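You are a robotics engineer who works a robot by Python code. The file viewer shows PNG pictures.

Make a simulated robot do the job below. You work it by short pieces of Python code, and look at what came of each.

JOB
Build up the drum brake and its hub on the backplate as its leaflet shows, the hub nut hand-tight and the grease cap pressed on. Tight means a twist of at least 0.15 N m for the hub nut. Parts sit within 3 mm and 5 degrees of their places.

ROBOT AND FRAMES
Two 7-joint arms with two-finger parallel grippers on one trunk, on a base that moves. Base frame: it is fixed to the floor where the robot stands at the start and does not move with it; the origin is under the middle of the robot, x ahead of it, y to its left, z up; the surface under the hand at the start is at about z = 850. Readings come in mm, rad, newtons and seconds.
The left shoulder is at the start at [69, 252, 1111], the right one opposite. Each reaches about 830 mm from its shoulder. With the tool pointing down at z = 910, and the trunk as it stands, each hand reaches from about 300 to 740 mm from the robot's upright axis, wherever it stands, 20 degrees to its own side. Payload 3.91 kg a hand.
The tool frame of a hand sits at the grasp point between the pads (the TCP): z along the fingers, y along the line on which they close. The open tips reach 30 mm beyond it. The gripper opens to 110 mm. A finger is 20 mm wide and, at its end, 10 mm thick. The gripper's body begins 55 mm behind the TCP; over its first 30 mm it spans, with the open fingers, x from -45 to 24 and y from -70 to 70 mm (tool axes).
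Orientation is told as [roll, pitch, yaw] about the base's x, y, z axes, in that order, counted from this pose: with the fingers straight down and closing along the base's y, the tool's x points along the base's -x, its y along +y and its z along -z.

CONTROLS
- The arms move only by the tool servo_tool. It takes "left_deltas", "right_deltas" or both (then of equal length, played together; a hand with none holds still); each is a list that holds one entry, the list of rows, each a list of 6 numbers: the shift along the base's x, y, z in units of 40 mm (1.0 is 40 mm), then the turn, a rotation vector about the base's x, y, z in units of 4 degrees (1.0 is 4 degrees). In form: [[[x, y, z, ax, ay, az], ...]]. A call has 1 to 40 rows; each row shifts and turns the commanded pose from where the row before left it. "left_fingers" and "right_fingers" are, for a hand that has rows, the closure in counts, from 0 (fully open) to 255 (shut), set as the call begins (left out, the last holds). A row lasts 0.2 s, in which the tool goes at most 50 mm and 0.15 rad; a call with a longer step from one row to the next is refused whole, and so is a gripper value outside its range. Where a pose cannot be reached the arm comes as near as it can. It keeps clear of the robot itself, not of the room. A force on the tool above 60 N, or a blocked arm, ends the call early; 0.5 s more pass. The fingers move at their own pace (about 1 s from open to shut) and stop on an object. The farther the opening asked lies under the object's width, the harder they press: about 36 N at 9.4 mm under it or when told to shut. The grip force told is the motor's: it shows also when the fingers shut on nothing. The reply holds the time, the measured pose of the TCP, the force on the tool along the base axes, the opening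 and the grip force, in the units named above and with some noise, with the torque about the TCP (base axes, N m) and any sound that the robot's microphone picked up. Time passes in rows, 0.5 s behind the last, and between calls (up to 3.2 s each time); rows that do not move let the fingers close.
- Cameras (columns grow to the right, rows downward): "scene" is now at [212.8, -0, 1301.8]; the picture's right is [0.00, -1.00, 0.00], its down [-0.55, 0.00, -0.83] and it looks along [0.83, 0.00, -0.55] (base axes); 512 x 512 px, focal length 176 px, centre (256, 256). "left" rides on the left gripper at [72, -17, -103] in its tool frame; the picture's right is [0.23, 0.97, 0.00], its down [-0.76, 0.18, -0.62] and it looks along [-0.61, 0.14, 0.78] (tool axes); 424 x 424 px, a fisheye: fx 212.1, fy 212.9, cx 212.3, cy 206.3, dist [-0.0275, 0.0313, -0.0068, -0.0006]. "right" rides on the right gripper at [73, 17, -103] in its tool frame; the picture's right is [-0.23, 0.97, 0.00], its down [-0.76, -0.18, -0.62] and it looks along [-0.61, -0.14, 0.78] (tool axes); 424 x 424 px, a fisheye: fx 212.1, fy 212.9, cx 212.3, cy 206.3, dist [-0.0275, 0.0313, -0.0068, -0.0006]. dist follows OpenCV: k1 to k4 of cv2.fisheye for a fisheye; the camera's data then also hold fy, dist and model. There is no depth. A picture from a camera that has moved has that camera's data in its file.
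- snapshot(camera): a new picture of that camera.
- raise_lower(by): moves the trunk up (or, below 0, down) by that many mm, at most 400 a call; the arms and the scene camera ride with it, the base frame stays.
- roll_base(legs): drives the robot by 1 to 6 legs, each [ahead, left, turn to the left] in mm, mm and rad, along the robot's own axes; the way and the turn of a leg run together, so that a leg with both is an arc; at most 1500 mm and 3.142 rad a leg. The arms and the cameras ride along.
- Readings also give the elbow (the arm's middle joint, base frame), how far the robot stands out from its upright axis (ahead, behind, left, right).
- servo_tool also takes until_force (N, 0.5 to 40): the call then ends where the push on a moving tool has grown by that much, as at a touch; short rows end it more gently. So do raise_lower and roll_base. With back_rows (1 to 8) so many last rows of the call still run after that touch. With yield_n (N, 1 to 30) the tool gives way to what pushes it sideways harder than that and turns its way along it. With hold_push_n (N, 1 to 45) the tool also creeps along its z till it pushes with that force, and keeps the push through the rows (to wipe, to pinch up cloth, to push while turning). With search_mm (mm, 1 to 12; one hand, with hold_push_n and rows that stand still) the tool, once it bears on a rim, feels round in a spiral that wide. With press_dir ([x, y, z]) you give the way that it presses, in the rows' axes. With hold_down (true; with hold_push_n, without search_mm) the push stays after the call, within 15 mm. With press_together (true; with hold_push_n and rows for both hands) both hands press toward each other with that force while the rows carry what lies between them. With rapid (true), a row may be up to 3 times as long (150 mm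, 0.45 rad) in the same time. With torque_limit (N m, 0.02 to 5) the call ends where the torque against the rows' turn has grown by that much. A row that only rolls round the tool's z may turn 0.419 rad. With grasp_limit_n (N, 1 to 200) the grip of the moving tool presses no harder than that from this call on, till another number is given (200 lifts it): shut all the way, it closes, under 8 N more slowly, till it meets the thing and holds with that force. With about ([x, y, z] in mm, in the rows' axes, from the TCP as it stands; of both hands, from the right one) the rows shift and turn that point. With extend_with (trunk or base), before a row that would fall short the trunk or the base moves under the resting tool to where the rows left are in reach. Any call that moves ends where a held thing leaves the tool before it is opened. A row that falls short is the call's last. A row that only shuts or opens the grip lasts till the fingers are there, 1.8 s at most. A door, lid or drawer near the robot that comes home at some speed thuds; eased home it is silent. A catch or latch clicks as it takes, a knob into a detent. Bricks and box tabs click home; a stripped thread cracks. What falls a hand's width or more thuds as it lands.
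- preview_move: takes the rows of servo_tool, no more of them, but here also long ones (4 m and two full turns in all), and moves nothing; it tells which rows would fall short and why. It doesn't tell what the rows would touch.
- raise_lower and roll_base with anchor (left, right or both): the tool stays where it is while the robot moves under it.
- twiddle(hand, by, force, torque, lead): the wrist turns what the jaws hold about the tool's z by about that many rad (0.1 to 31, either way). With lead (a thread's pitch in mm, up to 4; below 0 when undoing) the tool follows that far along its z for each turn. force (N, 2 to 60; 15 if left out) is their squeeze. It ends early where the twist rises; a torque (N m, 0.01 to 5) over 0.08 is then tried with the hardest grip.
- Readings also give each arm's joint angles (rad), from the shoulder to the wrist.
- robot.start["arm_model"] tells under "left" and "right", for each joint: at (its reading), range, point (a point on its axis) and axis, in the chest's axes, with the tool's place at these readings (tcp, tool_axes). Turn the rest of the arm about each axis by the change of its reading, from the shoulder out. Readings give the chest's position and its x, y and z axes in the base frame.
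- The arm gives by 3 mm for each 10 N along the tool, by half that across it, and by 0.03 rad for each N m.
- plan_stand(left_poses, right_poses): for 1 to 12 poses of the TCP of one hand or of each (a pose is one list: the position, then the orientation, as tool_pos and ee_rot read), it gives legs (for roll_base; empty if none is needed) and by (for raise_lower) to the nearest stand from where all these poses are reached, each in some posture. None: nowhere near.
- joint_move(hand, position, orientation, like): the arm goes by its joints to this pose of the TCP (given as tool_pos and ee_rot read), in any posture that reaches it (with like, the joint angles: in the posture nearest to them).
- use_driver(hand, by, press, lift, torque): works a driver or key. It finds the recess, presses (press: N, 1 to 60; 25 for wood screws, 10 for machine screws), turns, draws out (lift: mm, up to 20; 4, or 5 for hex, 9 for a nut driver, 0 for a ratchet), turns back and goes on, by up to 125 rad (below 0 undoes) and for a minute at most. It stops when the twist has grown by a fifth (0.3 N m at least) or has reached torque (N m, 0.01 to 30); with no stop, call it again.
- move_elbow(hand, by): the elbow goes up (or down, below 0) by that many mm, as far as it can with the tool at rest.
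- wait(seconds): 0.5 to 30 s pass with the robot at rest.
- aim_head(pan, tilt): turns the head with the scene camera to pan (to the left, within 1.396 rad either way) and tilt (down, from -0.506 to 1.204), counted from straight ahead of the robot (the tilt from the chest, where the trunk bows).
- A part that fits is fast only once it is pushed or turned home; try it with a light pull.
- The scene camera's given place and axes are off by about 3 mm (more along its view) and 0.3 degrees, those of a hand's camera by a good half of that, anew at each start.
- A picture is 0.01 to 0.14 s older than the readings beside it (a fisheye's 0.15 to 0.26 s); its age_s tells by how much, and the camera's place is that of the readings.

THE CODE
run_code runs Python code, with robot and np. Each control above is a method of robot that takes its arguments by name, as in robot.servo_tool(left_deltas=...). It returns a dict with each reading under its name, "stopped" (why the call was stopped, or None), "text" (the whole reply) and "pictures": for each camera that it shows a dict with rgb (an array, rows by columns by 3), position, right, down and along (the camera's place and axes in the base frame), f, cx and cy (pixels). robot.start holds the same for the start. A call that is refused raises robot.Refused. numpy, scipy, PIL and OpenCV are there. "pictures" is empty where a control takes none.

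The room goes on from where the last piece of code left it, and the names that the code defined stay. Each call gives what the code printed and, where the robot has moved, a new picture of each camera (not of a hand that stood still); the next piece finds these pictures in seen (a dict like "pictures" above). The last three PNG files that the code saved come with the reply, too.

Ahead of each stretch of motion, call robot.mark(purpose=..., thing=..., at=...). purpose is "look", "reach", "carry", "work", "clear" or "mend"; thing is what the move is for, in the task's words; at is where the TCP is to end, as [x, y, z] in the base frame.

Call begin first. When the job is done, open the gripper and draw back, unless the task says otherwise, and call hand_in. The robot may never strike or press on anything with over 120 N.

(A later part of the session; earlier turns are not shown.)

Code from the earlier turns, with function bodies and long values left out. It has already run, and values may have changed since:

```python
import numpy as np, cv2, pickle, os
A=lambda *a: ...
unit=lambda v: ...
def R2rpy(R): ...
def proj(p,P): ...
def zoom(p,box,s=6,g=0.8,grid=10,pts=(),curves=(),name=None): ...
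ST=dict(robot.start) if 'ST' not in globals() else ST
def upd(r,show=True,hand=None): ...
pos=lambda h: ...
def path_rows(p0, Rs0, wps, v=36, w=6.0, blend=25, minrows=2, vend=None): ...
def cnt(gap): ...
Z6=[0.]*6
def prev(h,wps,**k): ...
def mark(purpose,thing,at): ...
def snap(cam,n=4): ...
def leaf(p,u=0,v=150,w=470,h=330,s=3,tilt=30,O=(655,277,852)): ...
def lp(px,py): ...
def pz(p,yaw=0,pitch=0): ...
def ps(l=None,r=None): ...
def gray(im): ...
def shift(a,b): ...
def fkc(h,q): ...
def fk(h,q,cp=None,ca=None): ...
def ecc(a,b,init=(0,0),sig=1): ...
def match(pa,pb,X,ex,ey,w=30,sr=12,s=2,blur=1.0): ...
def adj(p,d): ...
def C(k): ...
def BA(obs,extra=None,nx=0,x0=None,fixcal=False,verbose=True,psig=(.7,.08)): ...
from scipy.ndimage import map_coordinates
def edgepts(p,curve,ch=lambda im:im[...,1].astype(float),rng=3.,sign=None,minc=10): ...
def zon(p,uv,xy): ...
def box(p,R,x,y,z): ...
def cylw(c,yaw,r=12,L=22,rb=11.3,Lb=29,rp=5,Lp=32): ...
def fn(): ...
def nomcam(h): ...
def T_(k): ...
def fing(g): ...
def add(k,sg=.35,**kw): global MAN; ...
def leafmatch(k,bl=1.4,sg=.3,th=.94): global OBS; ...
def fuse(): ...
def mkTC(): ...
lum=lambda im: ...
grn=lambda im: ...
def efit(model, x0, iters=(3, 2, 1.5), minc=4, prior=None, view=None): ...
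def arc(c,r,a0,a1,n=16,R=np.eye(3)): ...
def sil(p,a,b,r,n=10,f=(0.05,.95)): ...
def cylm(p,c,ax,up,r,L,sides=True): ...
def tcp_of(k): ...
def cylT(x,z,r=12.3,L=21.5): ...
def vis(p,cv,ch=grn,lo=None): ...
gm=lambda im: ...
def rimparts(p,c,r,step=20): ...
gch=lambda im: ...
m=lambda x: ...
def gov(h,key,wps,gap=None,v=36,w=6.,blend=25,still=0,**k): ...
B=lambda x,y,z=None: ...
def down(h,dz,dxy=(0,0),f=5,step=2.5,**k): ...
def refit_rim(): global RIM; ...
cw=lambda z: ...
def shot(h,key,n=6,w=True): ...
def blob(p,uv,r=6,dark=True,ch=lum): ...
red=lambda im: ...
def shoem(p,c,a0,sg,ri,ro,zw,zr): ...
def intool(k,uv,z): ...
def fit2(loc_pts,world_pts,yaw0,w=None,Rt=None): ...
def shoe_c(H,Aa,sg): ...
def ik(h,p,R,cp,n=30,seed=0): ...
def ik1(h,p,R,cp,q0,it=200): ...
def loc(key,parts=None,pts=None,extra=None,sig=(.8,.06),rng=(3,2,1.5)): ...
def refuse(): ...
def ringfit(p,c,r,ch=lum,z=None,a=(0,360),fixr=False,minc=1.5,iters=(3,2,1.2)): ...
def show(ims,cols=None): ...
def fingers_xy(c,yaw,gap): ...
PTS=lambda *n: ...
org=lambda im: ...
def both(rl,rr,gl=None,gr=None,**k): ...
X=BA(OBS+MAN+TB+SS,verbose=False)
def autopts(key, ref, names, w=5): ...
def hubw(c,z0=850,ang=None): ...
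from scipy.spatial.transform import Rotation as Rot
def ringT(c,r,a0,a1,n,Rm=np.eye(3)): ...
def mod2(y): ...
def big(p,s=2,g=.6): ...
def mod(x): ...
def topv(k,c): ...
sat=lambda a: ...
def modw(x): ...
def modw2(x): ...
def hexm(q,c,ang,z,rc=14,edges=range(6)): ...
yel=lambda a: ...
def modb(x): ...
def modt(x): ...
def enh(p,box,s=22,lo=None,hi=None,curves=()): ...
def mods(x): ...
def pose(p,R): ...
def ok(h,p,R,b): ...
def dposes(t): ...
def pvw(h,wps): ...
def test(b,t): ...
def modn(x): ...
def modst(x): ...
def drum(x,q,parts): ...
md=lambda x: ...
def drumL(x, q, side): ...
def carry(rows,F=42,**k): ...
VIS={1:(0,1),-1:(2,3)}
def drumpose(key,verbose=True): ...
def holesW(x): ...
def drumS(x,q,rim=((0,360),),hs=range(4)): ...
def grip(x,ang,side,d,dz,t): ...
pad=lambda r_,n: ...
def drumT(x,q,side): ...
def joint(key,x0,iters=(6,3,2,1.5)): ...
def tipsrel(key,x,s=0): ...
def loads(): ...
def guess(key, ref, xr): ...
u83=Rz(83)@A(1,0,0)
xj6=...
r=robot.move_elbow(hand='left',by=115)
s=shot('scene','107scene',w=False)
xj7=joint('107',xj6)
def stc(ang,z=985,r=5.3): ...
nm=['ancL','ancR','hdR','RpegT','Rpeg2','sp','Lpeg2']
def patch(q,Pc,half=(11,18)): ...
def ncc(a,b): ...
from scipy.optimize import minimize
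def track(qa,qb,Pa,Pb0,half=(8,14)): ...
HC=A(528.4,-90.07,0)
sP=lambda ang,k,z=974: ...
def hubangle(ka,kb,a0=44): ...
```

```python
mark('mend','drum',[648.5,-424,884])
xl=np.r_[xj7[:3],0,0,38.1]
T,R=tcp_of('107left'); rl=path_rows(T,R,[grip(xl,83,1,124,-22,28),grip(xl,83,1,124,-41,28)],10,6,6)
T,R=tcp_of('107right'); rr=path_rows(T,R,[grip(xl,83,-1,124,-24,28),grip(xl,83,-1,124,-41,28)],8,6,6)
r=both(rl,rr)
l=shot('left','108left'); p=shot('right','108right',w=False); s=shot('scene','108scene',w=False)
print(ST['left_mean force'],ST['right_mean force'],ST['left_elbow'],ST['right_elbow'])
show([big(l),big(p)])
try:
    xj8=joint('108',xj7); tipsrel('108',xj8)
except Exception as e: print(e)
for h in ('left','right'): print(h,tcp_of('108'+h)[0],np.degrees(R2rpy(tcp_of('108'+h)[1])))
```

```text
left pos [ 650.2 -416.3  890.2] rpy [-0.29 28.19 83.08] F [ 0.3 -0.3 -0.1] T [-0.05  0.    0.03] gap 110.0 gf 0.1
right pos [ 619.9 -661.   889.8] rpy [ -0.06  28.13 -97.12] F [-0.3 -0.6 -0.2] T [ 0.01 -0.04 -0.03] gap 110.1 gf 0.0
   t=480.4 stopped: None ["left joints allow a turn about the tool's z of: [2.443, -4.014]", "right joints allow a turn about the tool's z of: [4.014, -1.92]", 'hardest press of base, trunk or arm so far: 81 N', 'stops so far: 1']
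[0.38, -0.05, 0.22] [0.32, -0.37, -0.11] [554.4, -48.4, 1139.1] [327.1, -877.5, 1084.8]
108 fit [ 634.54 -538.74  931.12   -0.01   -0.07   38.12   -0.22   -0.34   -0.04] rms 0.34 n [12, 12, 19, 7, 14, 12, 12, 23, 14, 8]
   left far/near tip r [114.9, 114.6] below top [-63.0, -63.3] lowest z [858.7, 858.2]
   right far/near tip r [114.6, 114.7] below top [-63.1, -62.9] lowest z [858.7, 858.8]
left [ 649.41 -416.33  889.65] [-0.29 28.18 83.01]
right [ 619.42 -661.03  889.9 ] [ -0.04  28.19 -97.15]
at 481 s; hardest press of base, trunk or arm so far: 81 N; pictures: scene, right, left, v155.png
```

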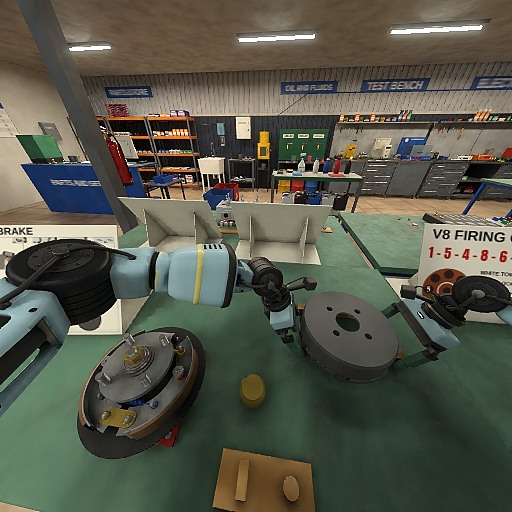

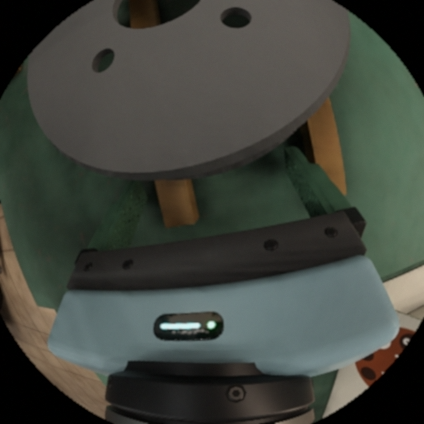

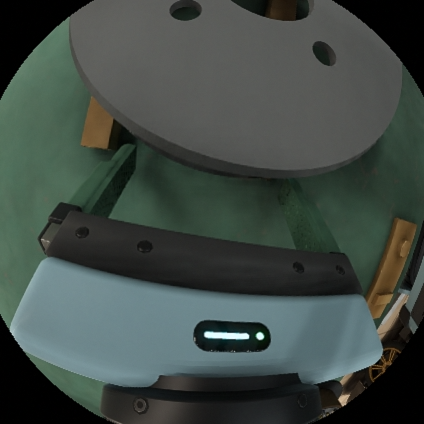

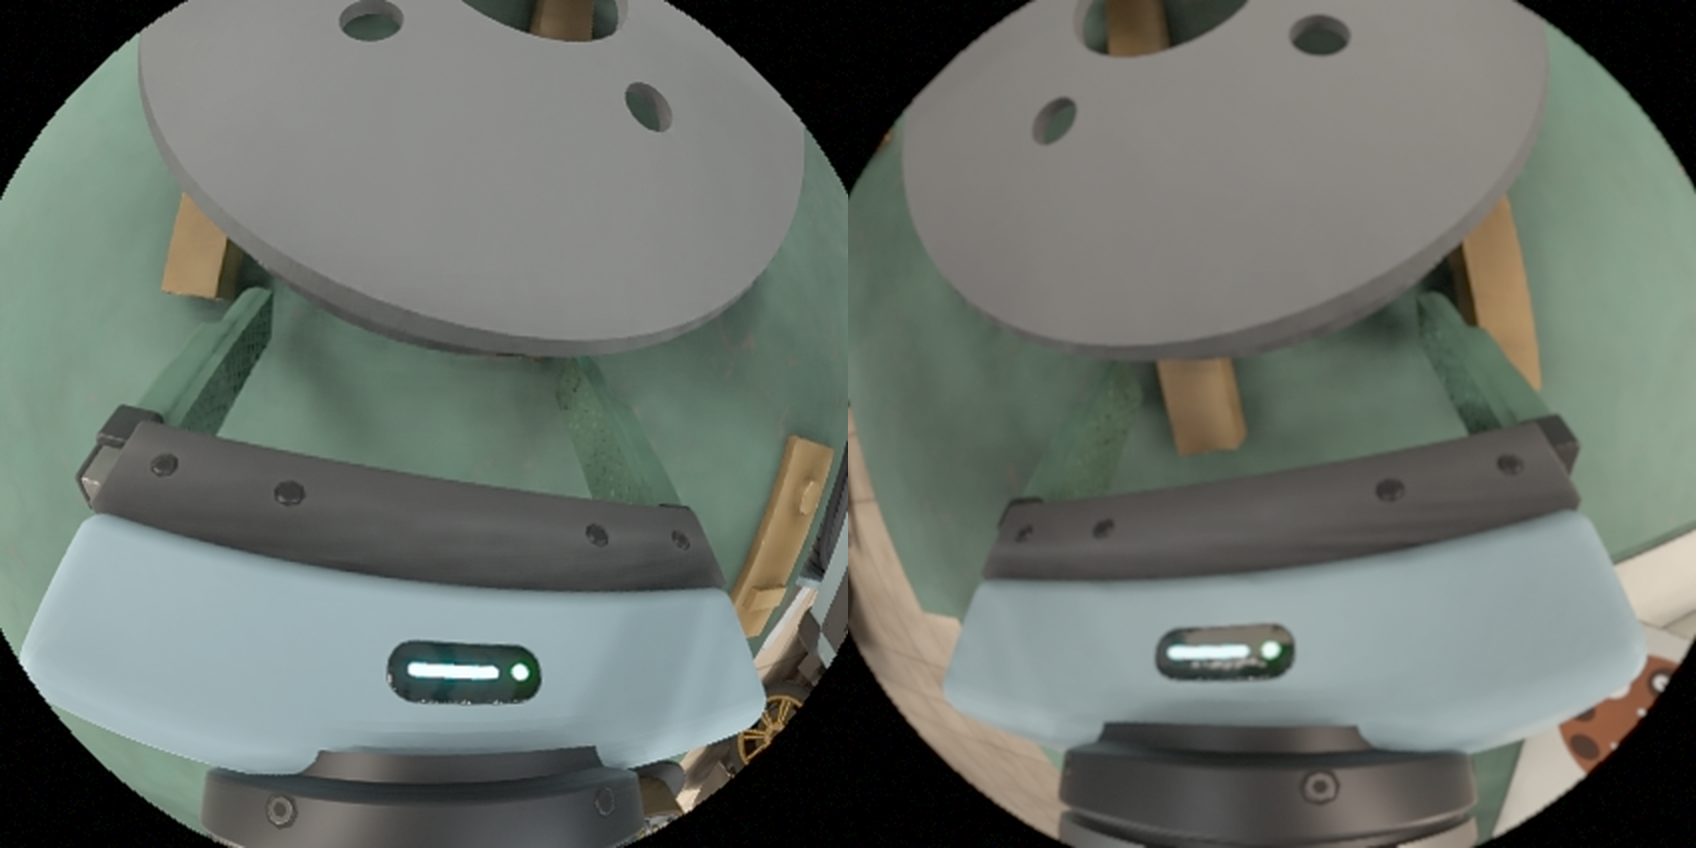

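```python
rl=[[0,0,-3.5/40,0,0,0],[0,0,-3.1/40,0,0,0]]+[list(np.r_[-u83*3.7/40,0,0,0])]*2
rr=[[0,0,-3.5/40,0,0,0],[0,0,-3.6/40,0,0,0]]+[list(np.r_[u83*3.7/40,0,0,0])]*2
r=both([list(map(float,q)) for q in rl],[list(map(float,q)) for q in rr],until_force=6)
l=shot('left','109left'); p=shot('right','109right',w=False)
print(ST['left_mean force'],ST['right_mean force'],ST['left_elbow'])
def drumT(x,q,side):
    c=A(x[:3]); Rm=Rot.from_rotvec(np.radians([x[3],x[4],0])).as_matrix(); o=[]
    v=q['position']-c; a0=np.degrees(np.arctan2(v[1],v[0]))
    def vis(cv):
        uv=proj(q,cv); return cv[(uv[:,1]>4)&(np.hypot(uv[:,0]-212,uv[:,1]-206)<228)]
    for k,h in enumerate(holesW(x)):
        v=q['position']-h; av=np.degrees(np.arctan2(v[1],v[0]))
        if k in VIS[side]: o.append((q,ringT(h,7.2,av-100,av+100,12,Rm),lum,0))
    o.append((q,ringT(c,27.6,a0-45,a0+45,20,Rm),lum,0))
    o+=[(q,ringT(c-Rm@A(0,0,4),107.15,a0+b0,a0+b0+25,14,Rm),gm,0) for b0 in (-68,43)]
    return o
xj9=joint('109',xj8); tipsrel('109',xj9)
show([big(l),big(p)])
```

```text
left pos [ 649.8 -421.7  884.2] rpy [-0.17 28.19 83.08] F [ 0.2 -0.1 -0.4] T [-0.02 -0.02  0.04] gap 110.0 gf 0.0
right pos [ 621.8 -654.   883.2] rpy [ -0.11  28.19 -97.06] F [-0.5  1.  -0.5] T [ 0.02 -0.01 -0.01] gap 110.1 gf 0.0
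   t=482.1 stopped: None ["left joints allow a turn about the tool's z of: [2.443, -3.84]", "right joints allow a turn about the tool's z of: [4.014, -1.92]", 'hardest press of base, trunk or arm so far: 81 N', 'stops so far: 1']
[-0.11, -0.06, 0.34] [0.34, 0.13, -0.05] [551.6, -55.7, 1131.9]
109 fit [ 635.12 -537.99  931.03    0.      0.05   38.19    0.23    0.33    0.02] rms 0.29 n [12, 12, 16, 9, 14, 12, 12, 19, 14, 11]
   left far/near tip r [108.5, 108.7] below top [-68.6, -69.0] lowest z [853.0, 852.6]
   right far/near tip r [109.0, 108.6] below top [-70.1, -70.0] lowest z [851.4, 851.6]
at 483 s; hardest press of base, trunk or arm so far: 81 N; pictures: scene, right, left, v156.png
```

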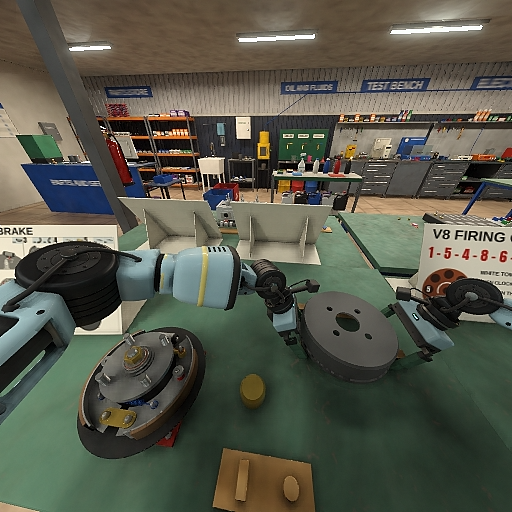

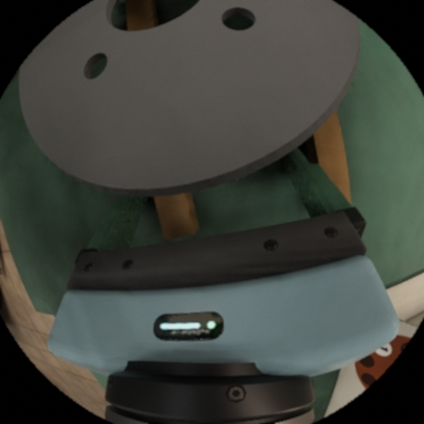

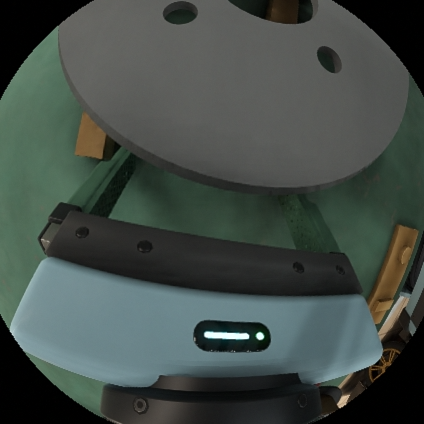

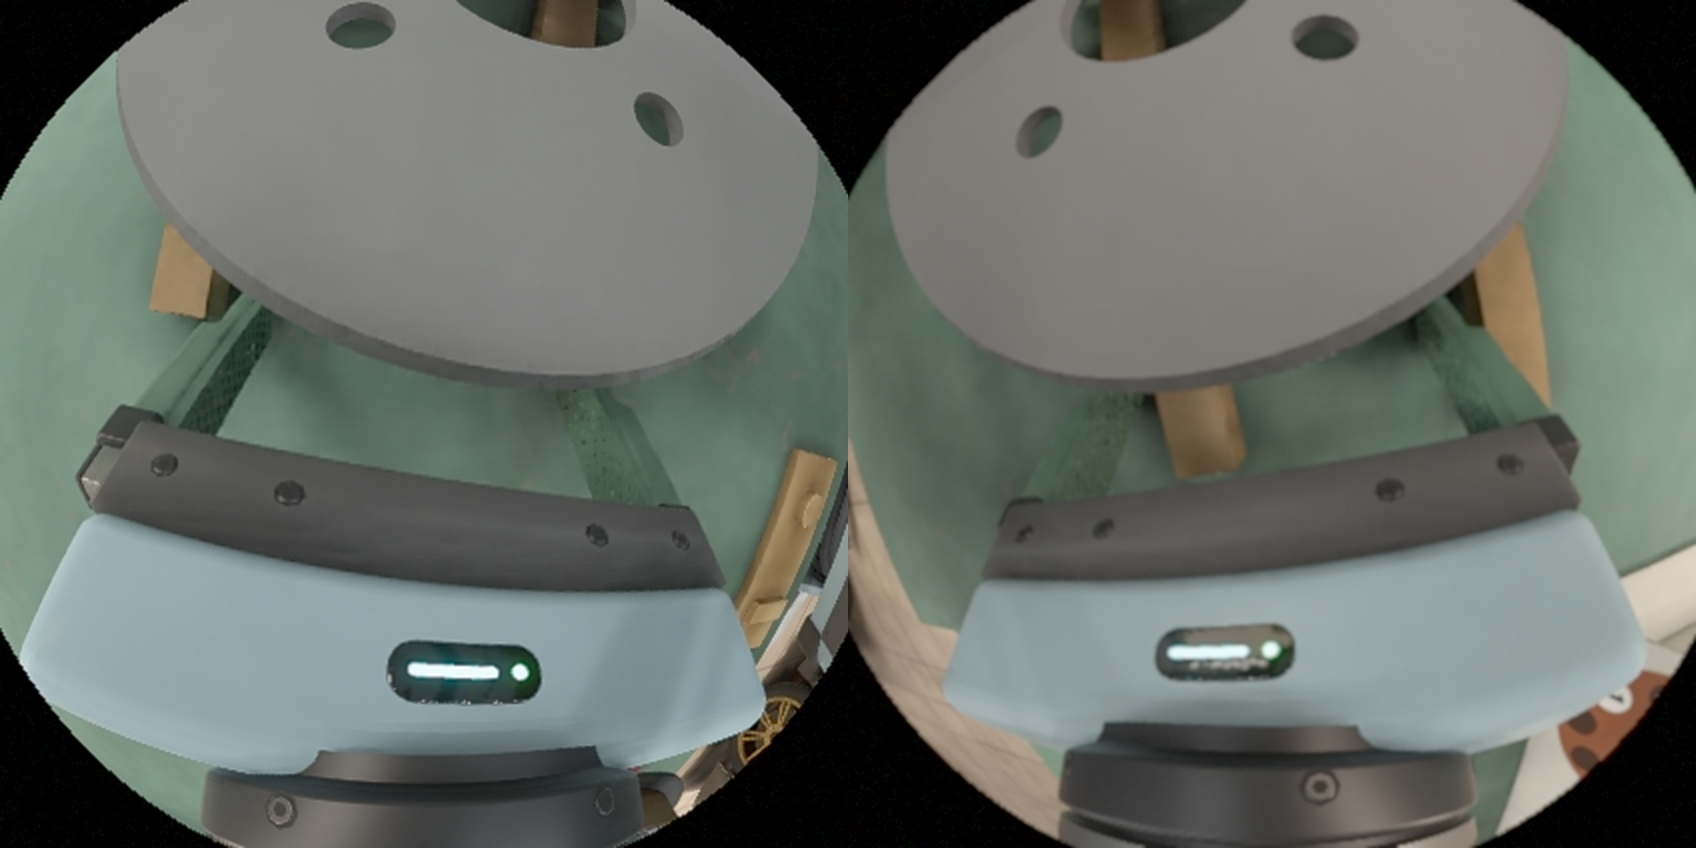

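```python
r=both([list(map(float,np.r_[-u83*1/40+A(0,0,-1.0/40),0,0,0]))],[list(map(float,np.r_[u83*1/40,0,0,0]))])
r=carry([Z6]*5,F=38)
l=shot('left','110left'); p=shot('right','110right',w=False); SS_=9; loads(); print(ST['left_elbow'])
xj10=joint('110',xj9); tipsrel('110',xj10)
```

```text
left pos [ 648.8 -423.4  883.6] rpy [-0.17 28.19 83.08] F [-0.6 -0.1  0.3] T [ 0.01 -0.02 -0.02] gap 110.0 gf 0.1
right pos [ 622.  -652.2  882.3] rpy [ -0.06  28.13 -97.29] F [-0.6 -0.5  0.3] T [ 0.02  0.   -0.01] gap 110.1 gf 0.0
   t=483.0 stopped: None ["left joints allow a turn about the tool's z of: [2.443, -3.84]", "right joints allow a turn about the tool's z of: [4.014, -1.92]", 'hardest press of base, trunk or arm so far: 81 N', 'stops so far: 1']
left pos [ 649.5 -428.1  880.6] rpy [ 0.06 26.18 82.85] F [-2.9 38.9  0.1] T [ 0.48  0.08 -0.37] gap 110.1 gf 0.1
right pos [ 621.4 -649.2  881.3] rpy [ -0.17  26.47 -97.29] F [ -5.3 -36.9  -1.2] T [-0.45  0.05  0.26] gap 110.2 gf 0.0
   t=484.3 stopped: None ["left joints allow a turn about the tool's z of: [2.443, -3.665]", "right joints allow a turn about the tool's z of: [3.84, -2.094]", 'hardest press of base, trunk or arm so far: 81 N', 'stops so far: 1']
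   left press 37.7 shear -7.6 down -1.0 | far/near press 17.7 20.0 down -1.0 -0.0
   right press 36.3 shear -0.7 down 1.8 | far/near press 15.9 20.4 down 0.4 1.4
[554.6, -69.7, 1132.3]
110 fit [ 634.69 -538.87  930.52    0.1     0.02   37.94    0.33    0.51   -0.12] rms 0.36 n [12, 12, 17, 8, 14, 12, 12, 20, 14, 10]
   left far/near tip r [104.2, 104.4] below top [-72.4, -72.2] lowest z [849.3, 849.6]
   right far/near tip r [104.7, 104.7] below top [-71.2, -71.2] lowest z [850.4, 850.5]
at 485 s; hardest press of base, trunk or arm so far: 81 N; pictures: scene, right, left
```

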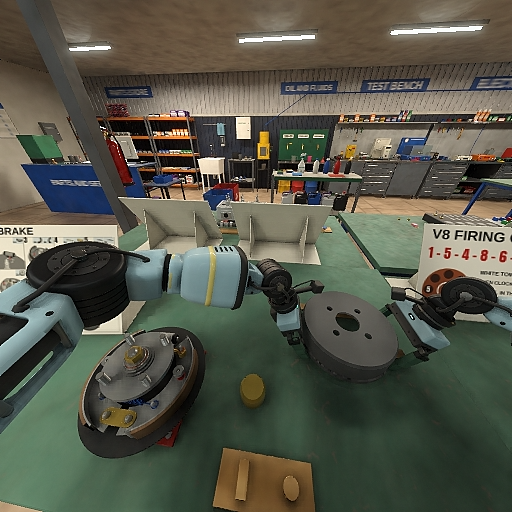

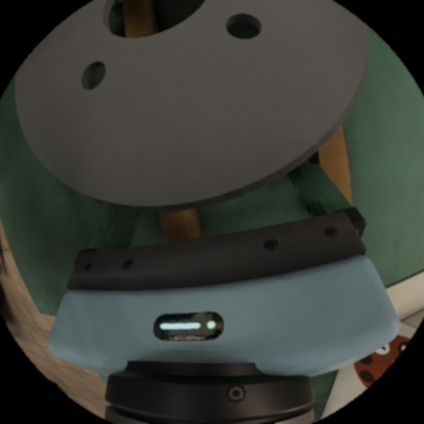

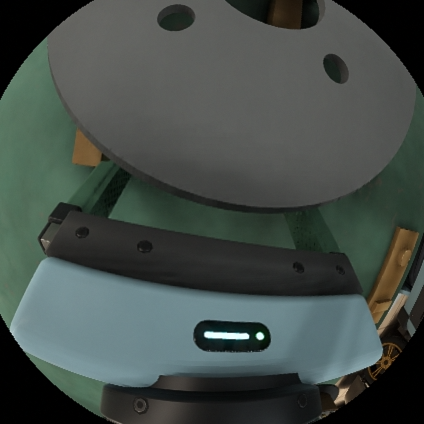

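```python
mark('carry','drum',[515,-200,920])
r=carry([[0,0,d/40,0,0,0] for d in (2,4,5,5,4,2)],F=40)
l=shot('left','111left'); p=shot('right','111right',w=False); loads(); print(ST['left_elbow'])
xj11=joint('111',guess('111','110',xj10)); tipsrel('111',xj11)
```

```text
left pos [ 652.5 -429.4  894.2] rpy [ 0.52 24.98 82.79] F [  2.8  39.5 -17. ] T [ 0.78 -0.05 -0.48] gap 110.1 gf 0.7
right pos [ 623.8 -648.6  895.9] rpy [ -0.57  25.55 -97.8 ] F [ -3.3 -39.6 -16.3] T [-0.78  0.06  0.16] gap 110.2 gf 0.2
   t=486.5 stopped: None ["left joints allow a turn about the tool's z of: [2.443, -3.665]", "right joints allow a turn about the tool's z of: [3.84, -2.094]", 'hardest press of base, trunk or arm so far: 81 N', 'stops so far: 1']
   left press 39.6 shear -1.7 down 17.3 | far/near press 15.4 24.2 down 9.0 8.2
   right press 39.7 shear 1.4 down 16.5 | far/near press 18.1 21.6 down 8.0 8.5
[553.8, -70.1, 1140.6]
111 fit [ 637.93 -538.42  944.23   -0.13    0.43   37.63   -0.11    0.02   -0.2 ] rms 0.34 n [12, 12, 17, 7, 14, 12, 12, 20, 14, 10]
   left far/near tip r [104.2, 104.4] below top [-72.8, -72.5] lowest z [862.1, 863.2]
   right far/near tip r [104.7, 104.8] below top [-71.4, -71.2] lowest z [864.3, 865.2]
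at 487 s; hardest press of base, trunk or arm so far: 81 N; pictures: scene, right, left
```

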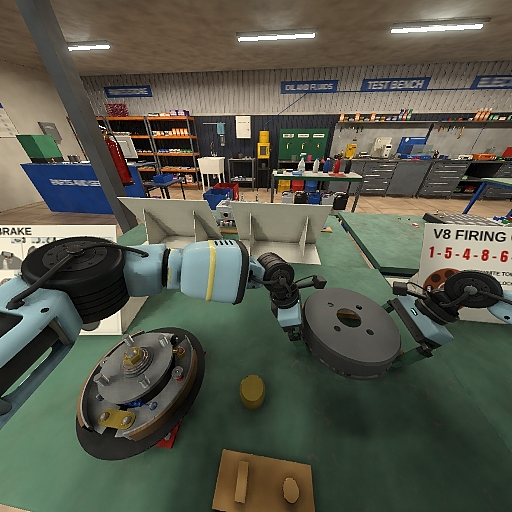

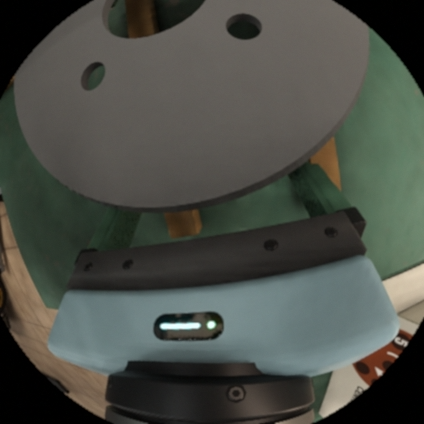

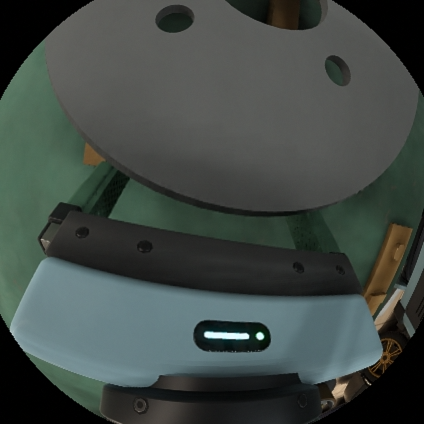

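```python
def eased(c0,wps,n,blend=60,yaw=0,ramp=4):
    rw=np.array(path_rows(c0,np.eye(3),[(A(w_),np.eye(3)) for w_ in wps],8,6,blend)) if False else None
    pts_=np.array([c0]+[A(w_) for w_ in wps],float)
    # smooth polyline by corner cutting
    for _ in range(4):
        q=[pts_[0]]
        for a,b in zip(pts_[:-1],pts_[1:]): q+=[.8*a+.2*b,.2*a+.8*b]
        pts_=np.array(q+[pts_[-1]])
    sl=np.r_[0,np.cumsum(np.linalg.norm(np.diff(pts_,axis=0),axis=1))]
    vp=np.minimum(1,np.minimum(np.arange(1,n+1)/ramp,np.arange(n,0,-1)/ramp)); sn=np.r_[0,np.cumsum(vp)]/vp.sum()
    Pn=np.c_[[np.interp(sn*sl[-1],sl,pts_[:,i]) for i in range(3)]].T
    return np.c_[np.diff(Pn,axis=0)/40,np.zeros((n,2)),np.diff(sn)*yaw/4]
c0=xj11[:3]
r1=eased(c0,[(634,-525,985),(614,-450,1022)],11,yaw=1.5,ramp=3)
r2=eased(A(614,-450,1022),[(585,-345,1082),(528.4,-90.1,1082)],26,yaw=4.5)
allr=np.r_[r1,r2].tolist()+[[0,0,-1.4,0,0,0]]*2
print(np.round(np.linalg.norm(np.array(allr)[:,:3],axis=1)*40))
ab=[float(v) for v in (pos('left')-pos('right'))/2]
try: print(robot.preview_move(left_deltas=[allr],right_deltas=[allr],about=ab)['text'])
except Exception as e: print(e); print(robot.preview_move(left_deltas=[allr],right_deltas=[allr])['text'])
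r=carry(r1,F=40)
l=shot('left','112left'); p=shot('right','112right',w=False); loads(); print(ST['left_elbow'],ST['right_elbow'])
xj12=joint('112',guess('112','111',xj11)); tipsrel('112',xj12)
```

```text
[ 5.  9. 14. 14. 14. 14. 14. 14. 14.  9.  5.  4.  8. 12. 17. 17. 17. 17. 17. 17. 17. 17. 17. 17. 17. 17. 17. 17. 17. 17. 17. 17. 17. 17. 12.  8.  4. 56. 56.]
every row is in reach
left pos [ 624.8 -340.4  971.9] rpy [ 0.57 25.84 84.57] F [  2.4  32.2 -17. ] T [ 0.64 -0.14 -0.28] gap 110.1 gf 0.4
right pos [ 602.6 -560.   973.9] rpy [ -0.57  25.61 -96.14] F [ -3.5 -30.8 -16.8] T [-0.64  0.15  0.26] gap 110.2 gf 0.1
   t=489.6 stopped: None ["left joints allow a turn about the tool's z of: [2.618, -4.363]", "right joints allow a turn about the tool's z of: [3.491, -2.443]", 'hardest press of base, trunk or arm so far: 81 N', 'stops so far: 1']
   left press 31.7 shear -0.1 down 17.2 | far/near press 13.1 18.6 down 8.0 9.2
   right press 31.3 shear 0.5 down 16.1 | far/near press 13.9 17.4 down 8.9 7.2
[532.3, 30.7, 1188.1] [377.3, -854.4, 1095.1]
112 fit [ 613.4  -449.7  1022.15   -0.22    0.48   39.43   -0.08   -0.56   -0.02] rms 0.34 n [12, 12, 16, 7, 10, 12, 12, 20, 11, 10]
   left far/near tip r [104.2, 104.5] below top [-72.5, -72.2] lowest z [940.1, 941.2]
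   right far/near tip r [104.4, 104.6] below top [-71.5, -71.2] lowest z [941.9, 943.1]
at 490 s; hardest press of base, trunk or arm so far: 81 N; pictures: scene, right, left
```

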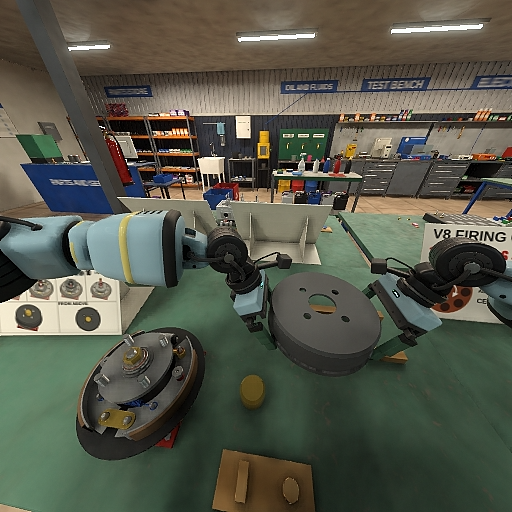

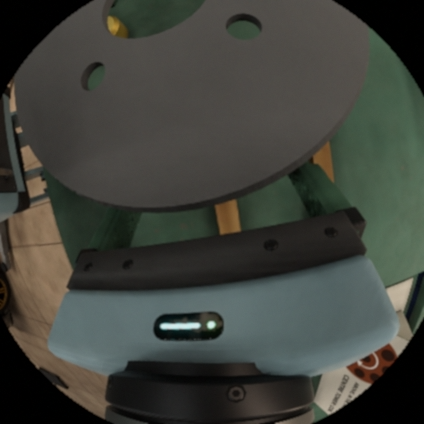

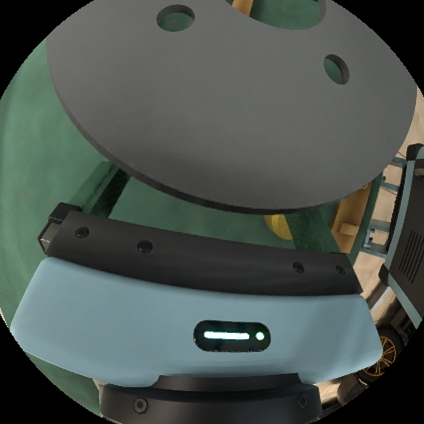

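```python
r2=eased(xj12[:3],[(598,-392,1072),(582,-325,1082)],13,yaw=1.5,ramp=3)
r=carry(r2,F=45)
l=shot('left','113left'); p=shot('right','113right',w=False); loads(); print(ST['left_elbow'],ST['right_elbow'])
xj13=joint('113',guess('113','112',xj12)); tipsrel('113',xj13)
```

```text
left pos [ 590.8 -215.1 1034.5] rpy [ 0.46 25.78 86.12] F [  3.  31. -16.] T [ 0.65 -0.08 -0.15] gap 110.1 gf 0.9
right pos [ 574.6 -435.2 1034.2] rpy [ -0.52  25.67 -94.19] F [ -2.9 -30.9 -16.5] T [-0.7   0.05  0.23] gap 110.2 gf 0.5
   t=493.2 stopped: None ["left joints allow a turn about the tool's z of: [2.618, -3.84]", "right joints allow a turn about the tool's z of: [3.142, -2.793]", 'hardest press of base, trunk or arm so far: 81 N', 'stops so far: 1']
   left press 31.7 shear 0.5 down 16.7 | far/near press 13.8 17.9 down 7.9 8.8
   right press 32.3 shear -0.2 down 16.7 | far/near press 14.0 18.2 down 9.1 7.7
[469.3, 149.6, 1204.5] [464.8, -792.4, 1110.2]
113 fit [ 581.86 -325.21 1083.04    0.72    0.1    41.24    0.28   -0.05   -0.71] rms 0.38 n [12, 12, 17, 8, 6, 12, 12, 20, 7, 10]
   left far/near tip r [103.9, 104.2] below top [-72.7, -72.3] lowest z [1002.0, 1002.6]
   right far/near tip r [104.8, 105.1] below top [-71.3, -70.8] lowest z [1002.4, 1003.2]
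at 494 s; hardest press of base, trunk or arm so far: 81 N; pictures: scene, right, left
```

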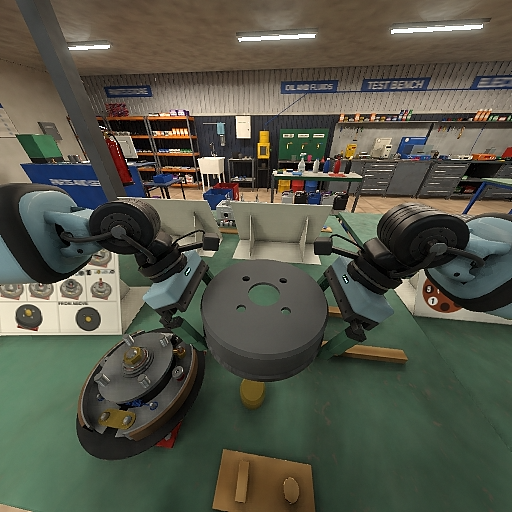

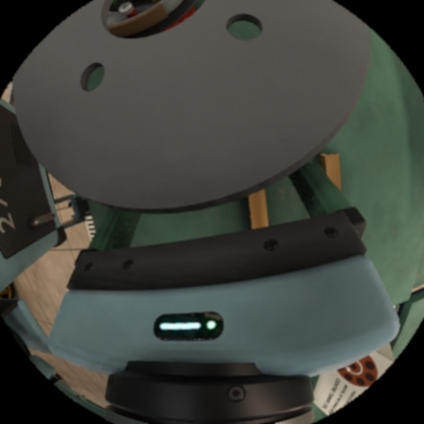

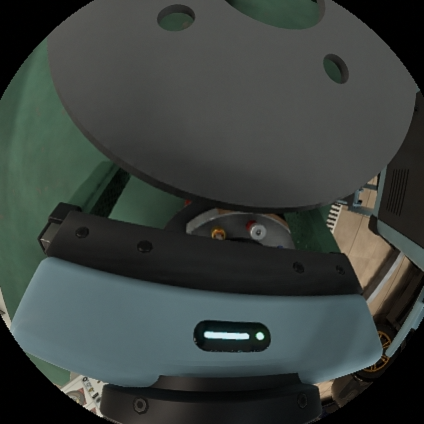

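```python
r3=np.r_[np.zeros((1,6)),eased(xj13[:3],[(555,-208,1081)],16,yaw=1.2,ramp=3)]
r=carry(r3,F=45)
l=shot('left','114left'); p=shot('right','114right',w=False); loads(); print(ST['left_elbow'],ST['right_elbow'])
xj14=joint('114',guess('114','113',xj13)); tipsrel('114',xj14)
show([big(l),big(p)])
```

```text
left pos [ 561.5  -97.5 1034.5] rpy [ 0.46 25.78 87.61] F [  2.4  42.4 -15.8] T [ 0.74 -0.11 -0.18] gap 110.1 gf 0.5
right pos [ 550.5 -317.5 1033.1] rpy [ -0.57  25.1  -92.93] F [ -1.7 -44.2 -17.6] T [-0.84  0.16  0.25] gap 110.2 gf 0.7
   t=497.6 stopped: None ["left joints allow a turn about the tool's z of: [2.443, -3.665]", "right joints allow a turn about the tool's z of: [2.967, -2.967]", 'hardest press of base, trunk or arm so far: 81 N', 'stops so far: 1']
   left press 42.9 shear 0.1 down 15.5 | far/near press 19.5 23.4 down 7.0 8.5
   right press 43.1 shear -0.4 down 18.4 | far/near press 18.9 24.1 down 9.9 8.4
[378.3, 227.7, 1171.3] [531.3, -694.6, 1120.5]
114 fit [ 555.99 -208.34 1082.37    1.41    0.27   42.57    0.37    0.01   -0.57] rms 0.38 n [12, 12, 17, 8, 9, 11, 12, 20, 9, 9]
   left far/near tip r [103.9, 104.2] below top [-72.4, -72.2] lowest z [1002.6, 1003.4]
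   right far/near tip r [105.0, 105.2] below top [-71.3, -71.0] lowest z [1000.6, 1001.7]
at 498 s; hardest press of base, trunk or arm so far: 81 N; pictures: scene, right, left, v157.png
```

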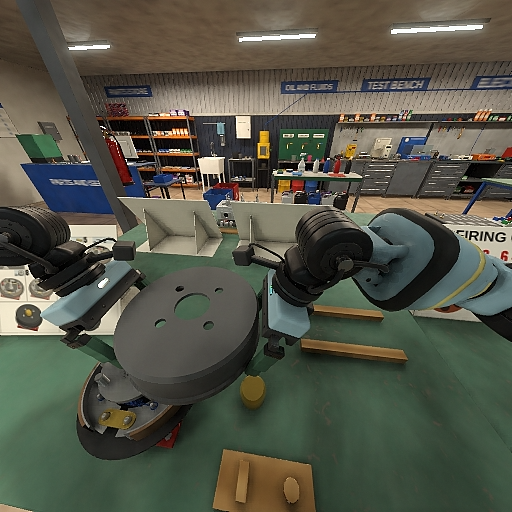

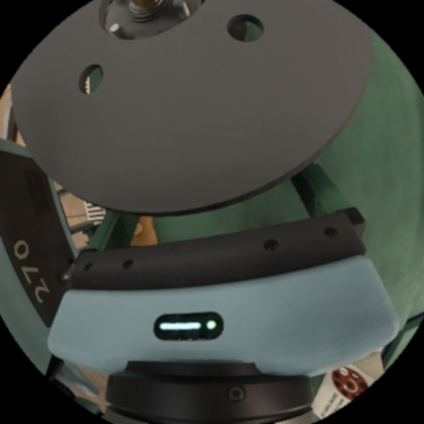

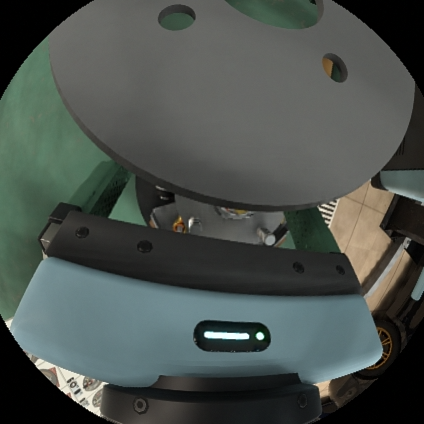

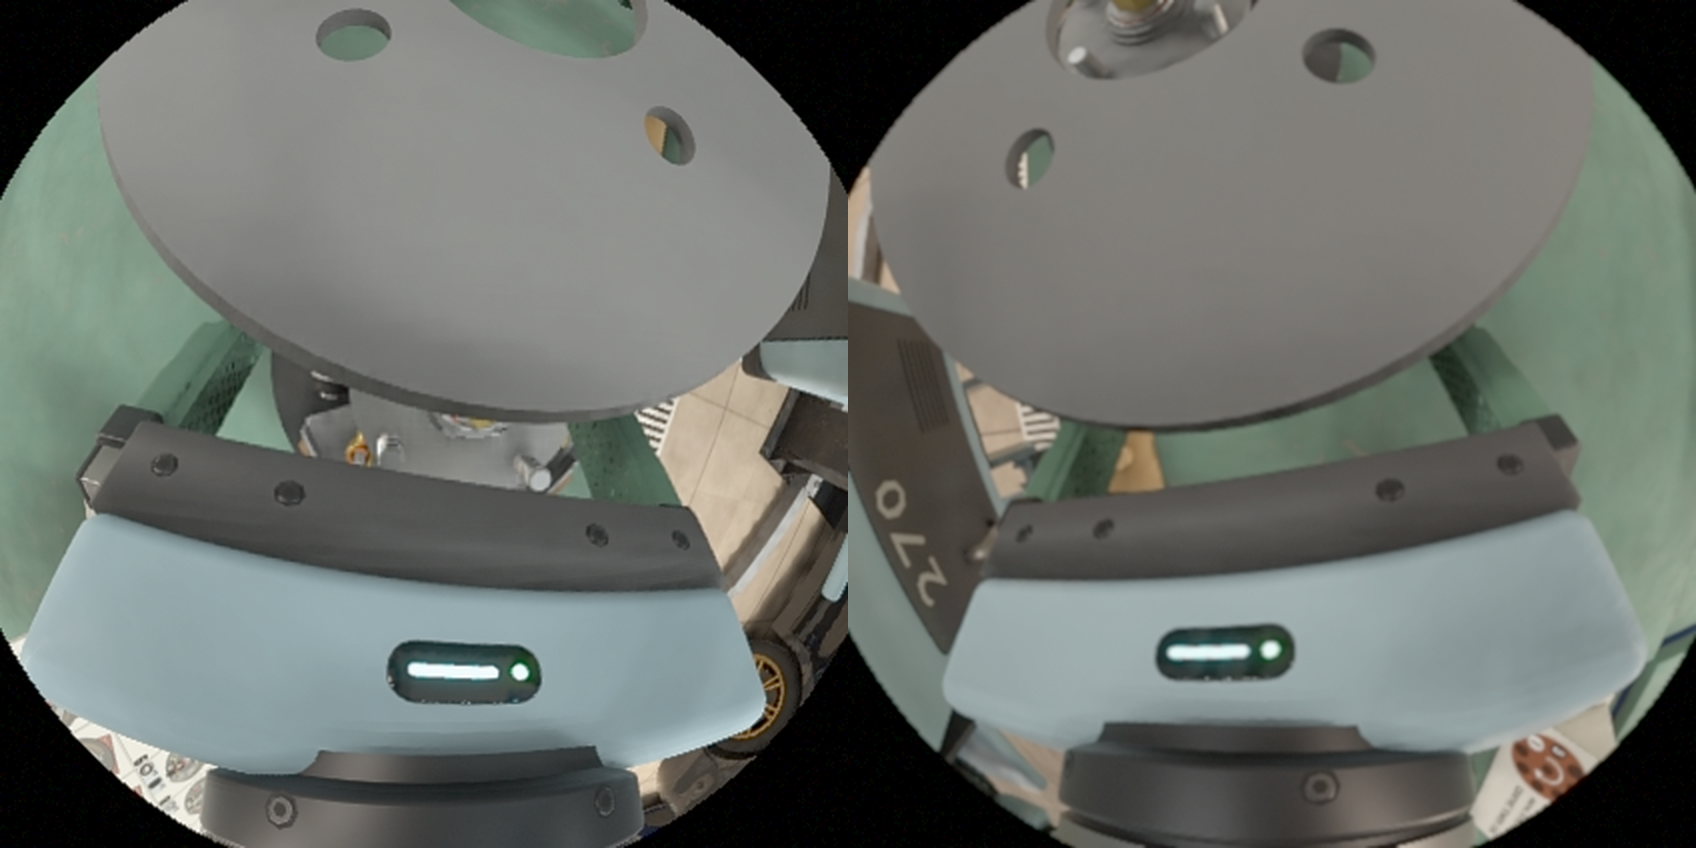

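```python
ql=C('114left'); qr=C('114right')
show([enh(ql,(145,195,290,255),s=12,curves=stc(43.6)+[arc(X['LpegT'],2.5,0,360,12),arc(X['sp'],6.2,0,360,16),arc(A(528.4,-90.1,959.6),60,0,360,60)]),enh(qr,(95,0,215,45),s=14,curves=stc(43.6)+[arc(X['sp'],6.2,0,360,16),arc(A(528.4,-90.1,959.6),27,0,360,60)])],cols=1)
```

```text
at 498 s; hardest press of base, trunk or arm so far: 81 N; pictures: v158.png
```

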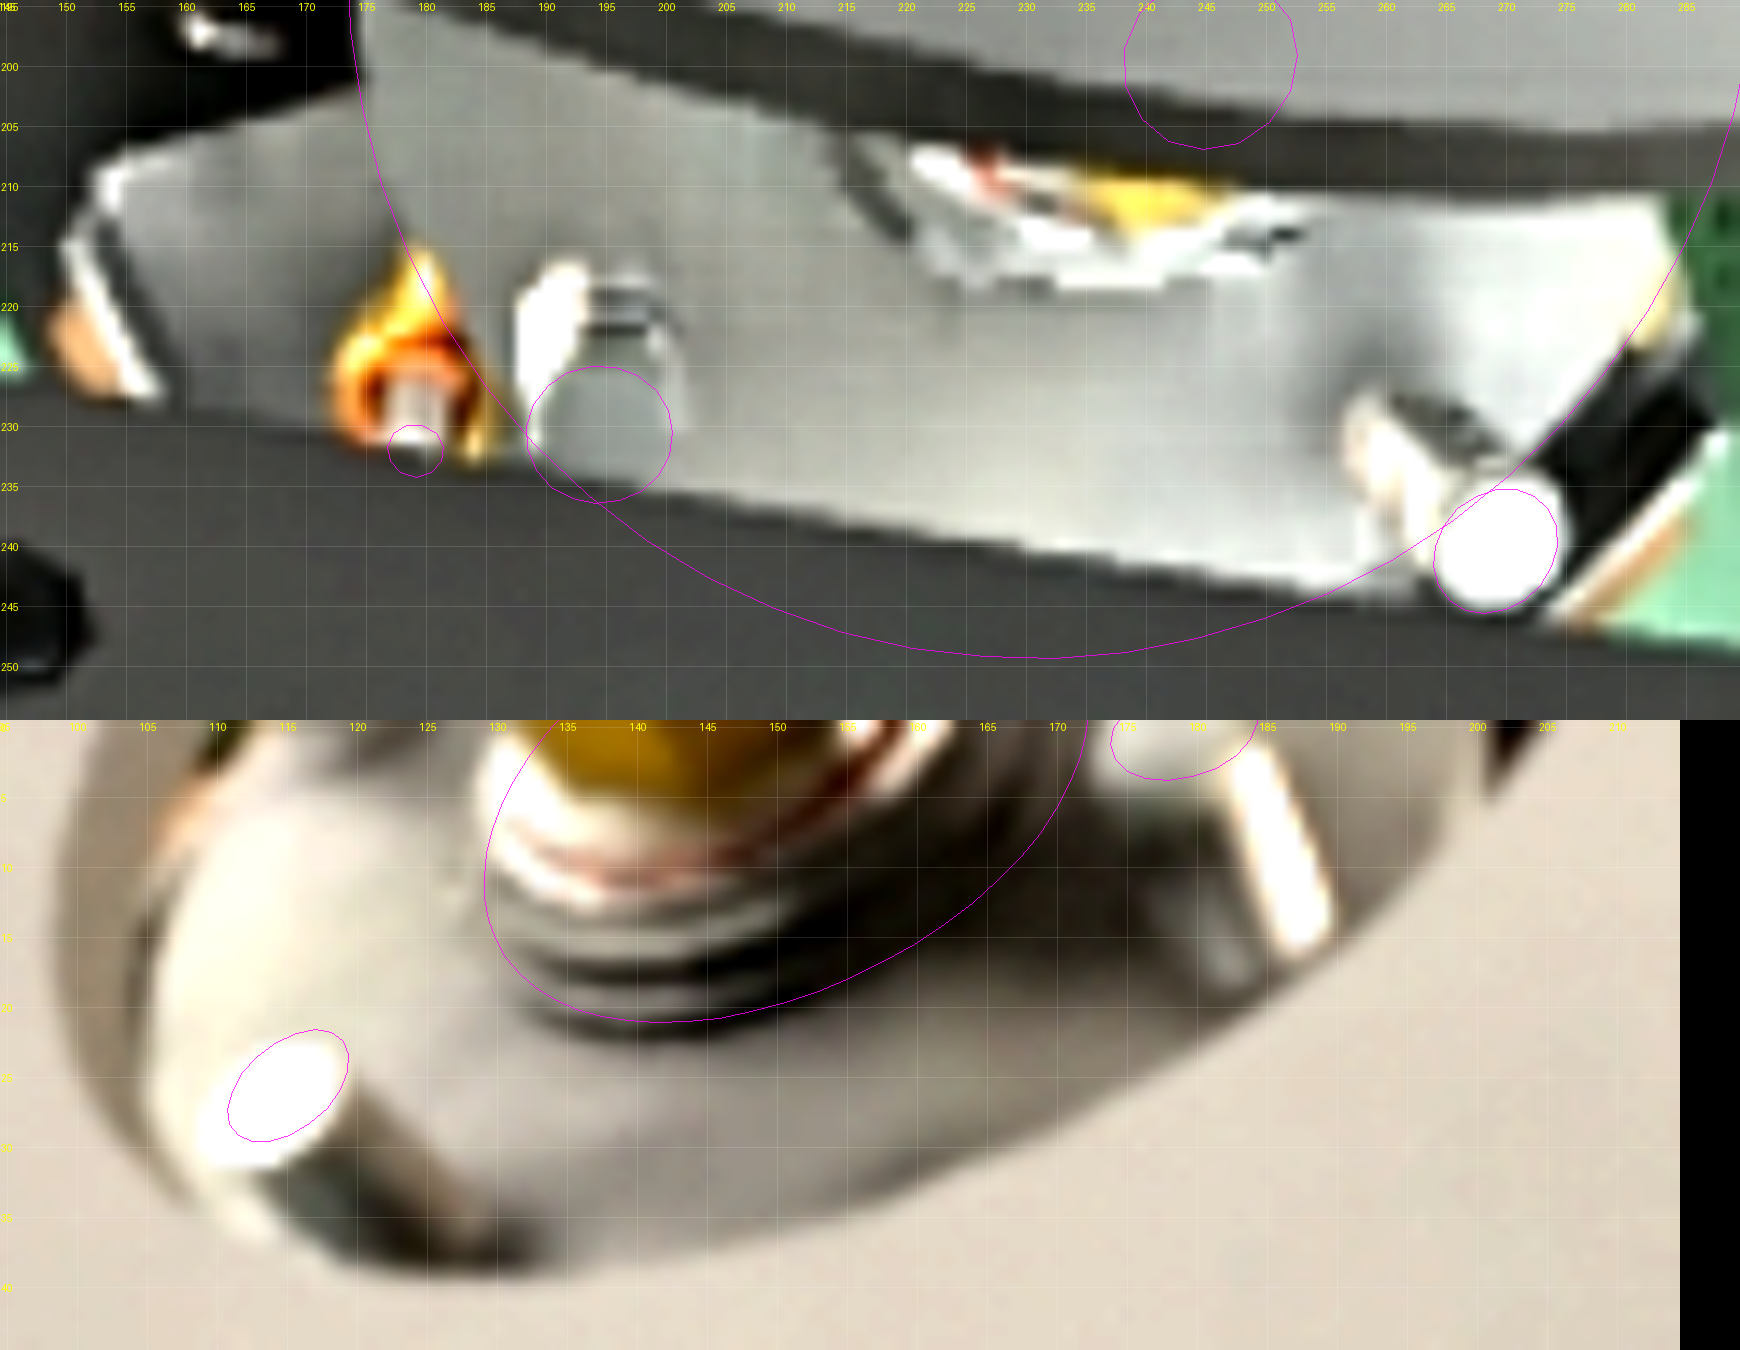

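```python
r4=eased(xj14[:3],[(528.4,-90.1,1081)],16,yaw=43.6-xj14[5],ramp=3); r4[:,3]=-1.0/4/16
r=carry(r4,F=45)
l=shot('left','115left'); p=shot('right','115right',w=False); s=shot('scene','115scene',w=False); loads(); print(ST['left_elbow'],ST['right_elbow'])
xj15=joint('115',guess('115','114',xj14)); tipsrel('115',xj15)
show([big(l),big(p)])
show([zoom(s,(10,250,240,480),s=6)])
```

```text
left pos [ 532.5   20.7 1033.2] rpy [ 0.34 27.16 88.75] F [  1.8  43.1 -16.1] T [ 0.72 -0.02 -0.01] gap 110.1 gf 0.8
right pos [ 526.7 -198.8 1031.5] rpy [ -0.34  24.06 -91.73] F [ -1.9 -42.3 -17.8] T [-0.8   0.05  0.32] gap 110.2 gf 1.1
   t=501.9 stopped: None ["left joints allow a turn about the tool's z of: [2.094, -3.84]", "right joints allow a turn about the tool's z of: [2.618, -3.142]", 'hardest press of base, trunk or arm so far: 81 N', 'stops so far: 1']
   left press 42.2 shear 0.4 down 15.9 | far/near press 19.7 22.5 down 7.8 8.1
   right press 42.3 shear -0.5 down 17.5 | far/near press 19.1 23.2 down 8.8 8.7
[282.6, 267.8, 1135.0] [555.6, -573.8, 1132.5]
115 fit [ 529.18  -90.12 1081.42    0.68    0.18   43.88   -0.     -0.58   -0.04] rms 0.41 n [12, 12, 16, 8, 13, 7, 12, 14, 9, 9]
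   left far/near tip r [103.8, 104.1] below top [-72.3, -72.1] lowest z [1000.8, 1001.4]
   right far/near tip r [104.9, 105.1] below top [-71.5, -71.2] lowest z [1000.6, 1001.3]
at 503 s; hardest press of base, trunk or arm so far: 81 N; pictures: scene, right, left, v159.png, v160.png
```

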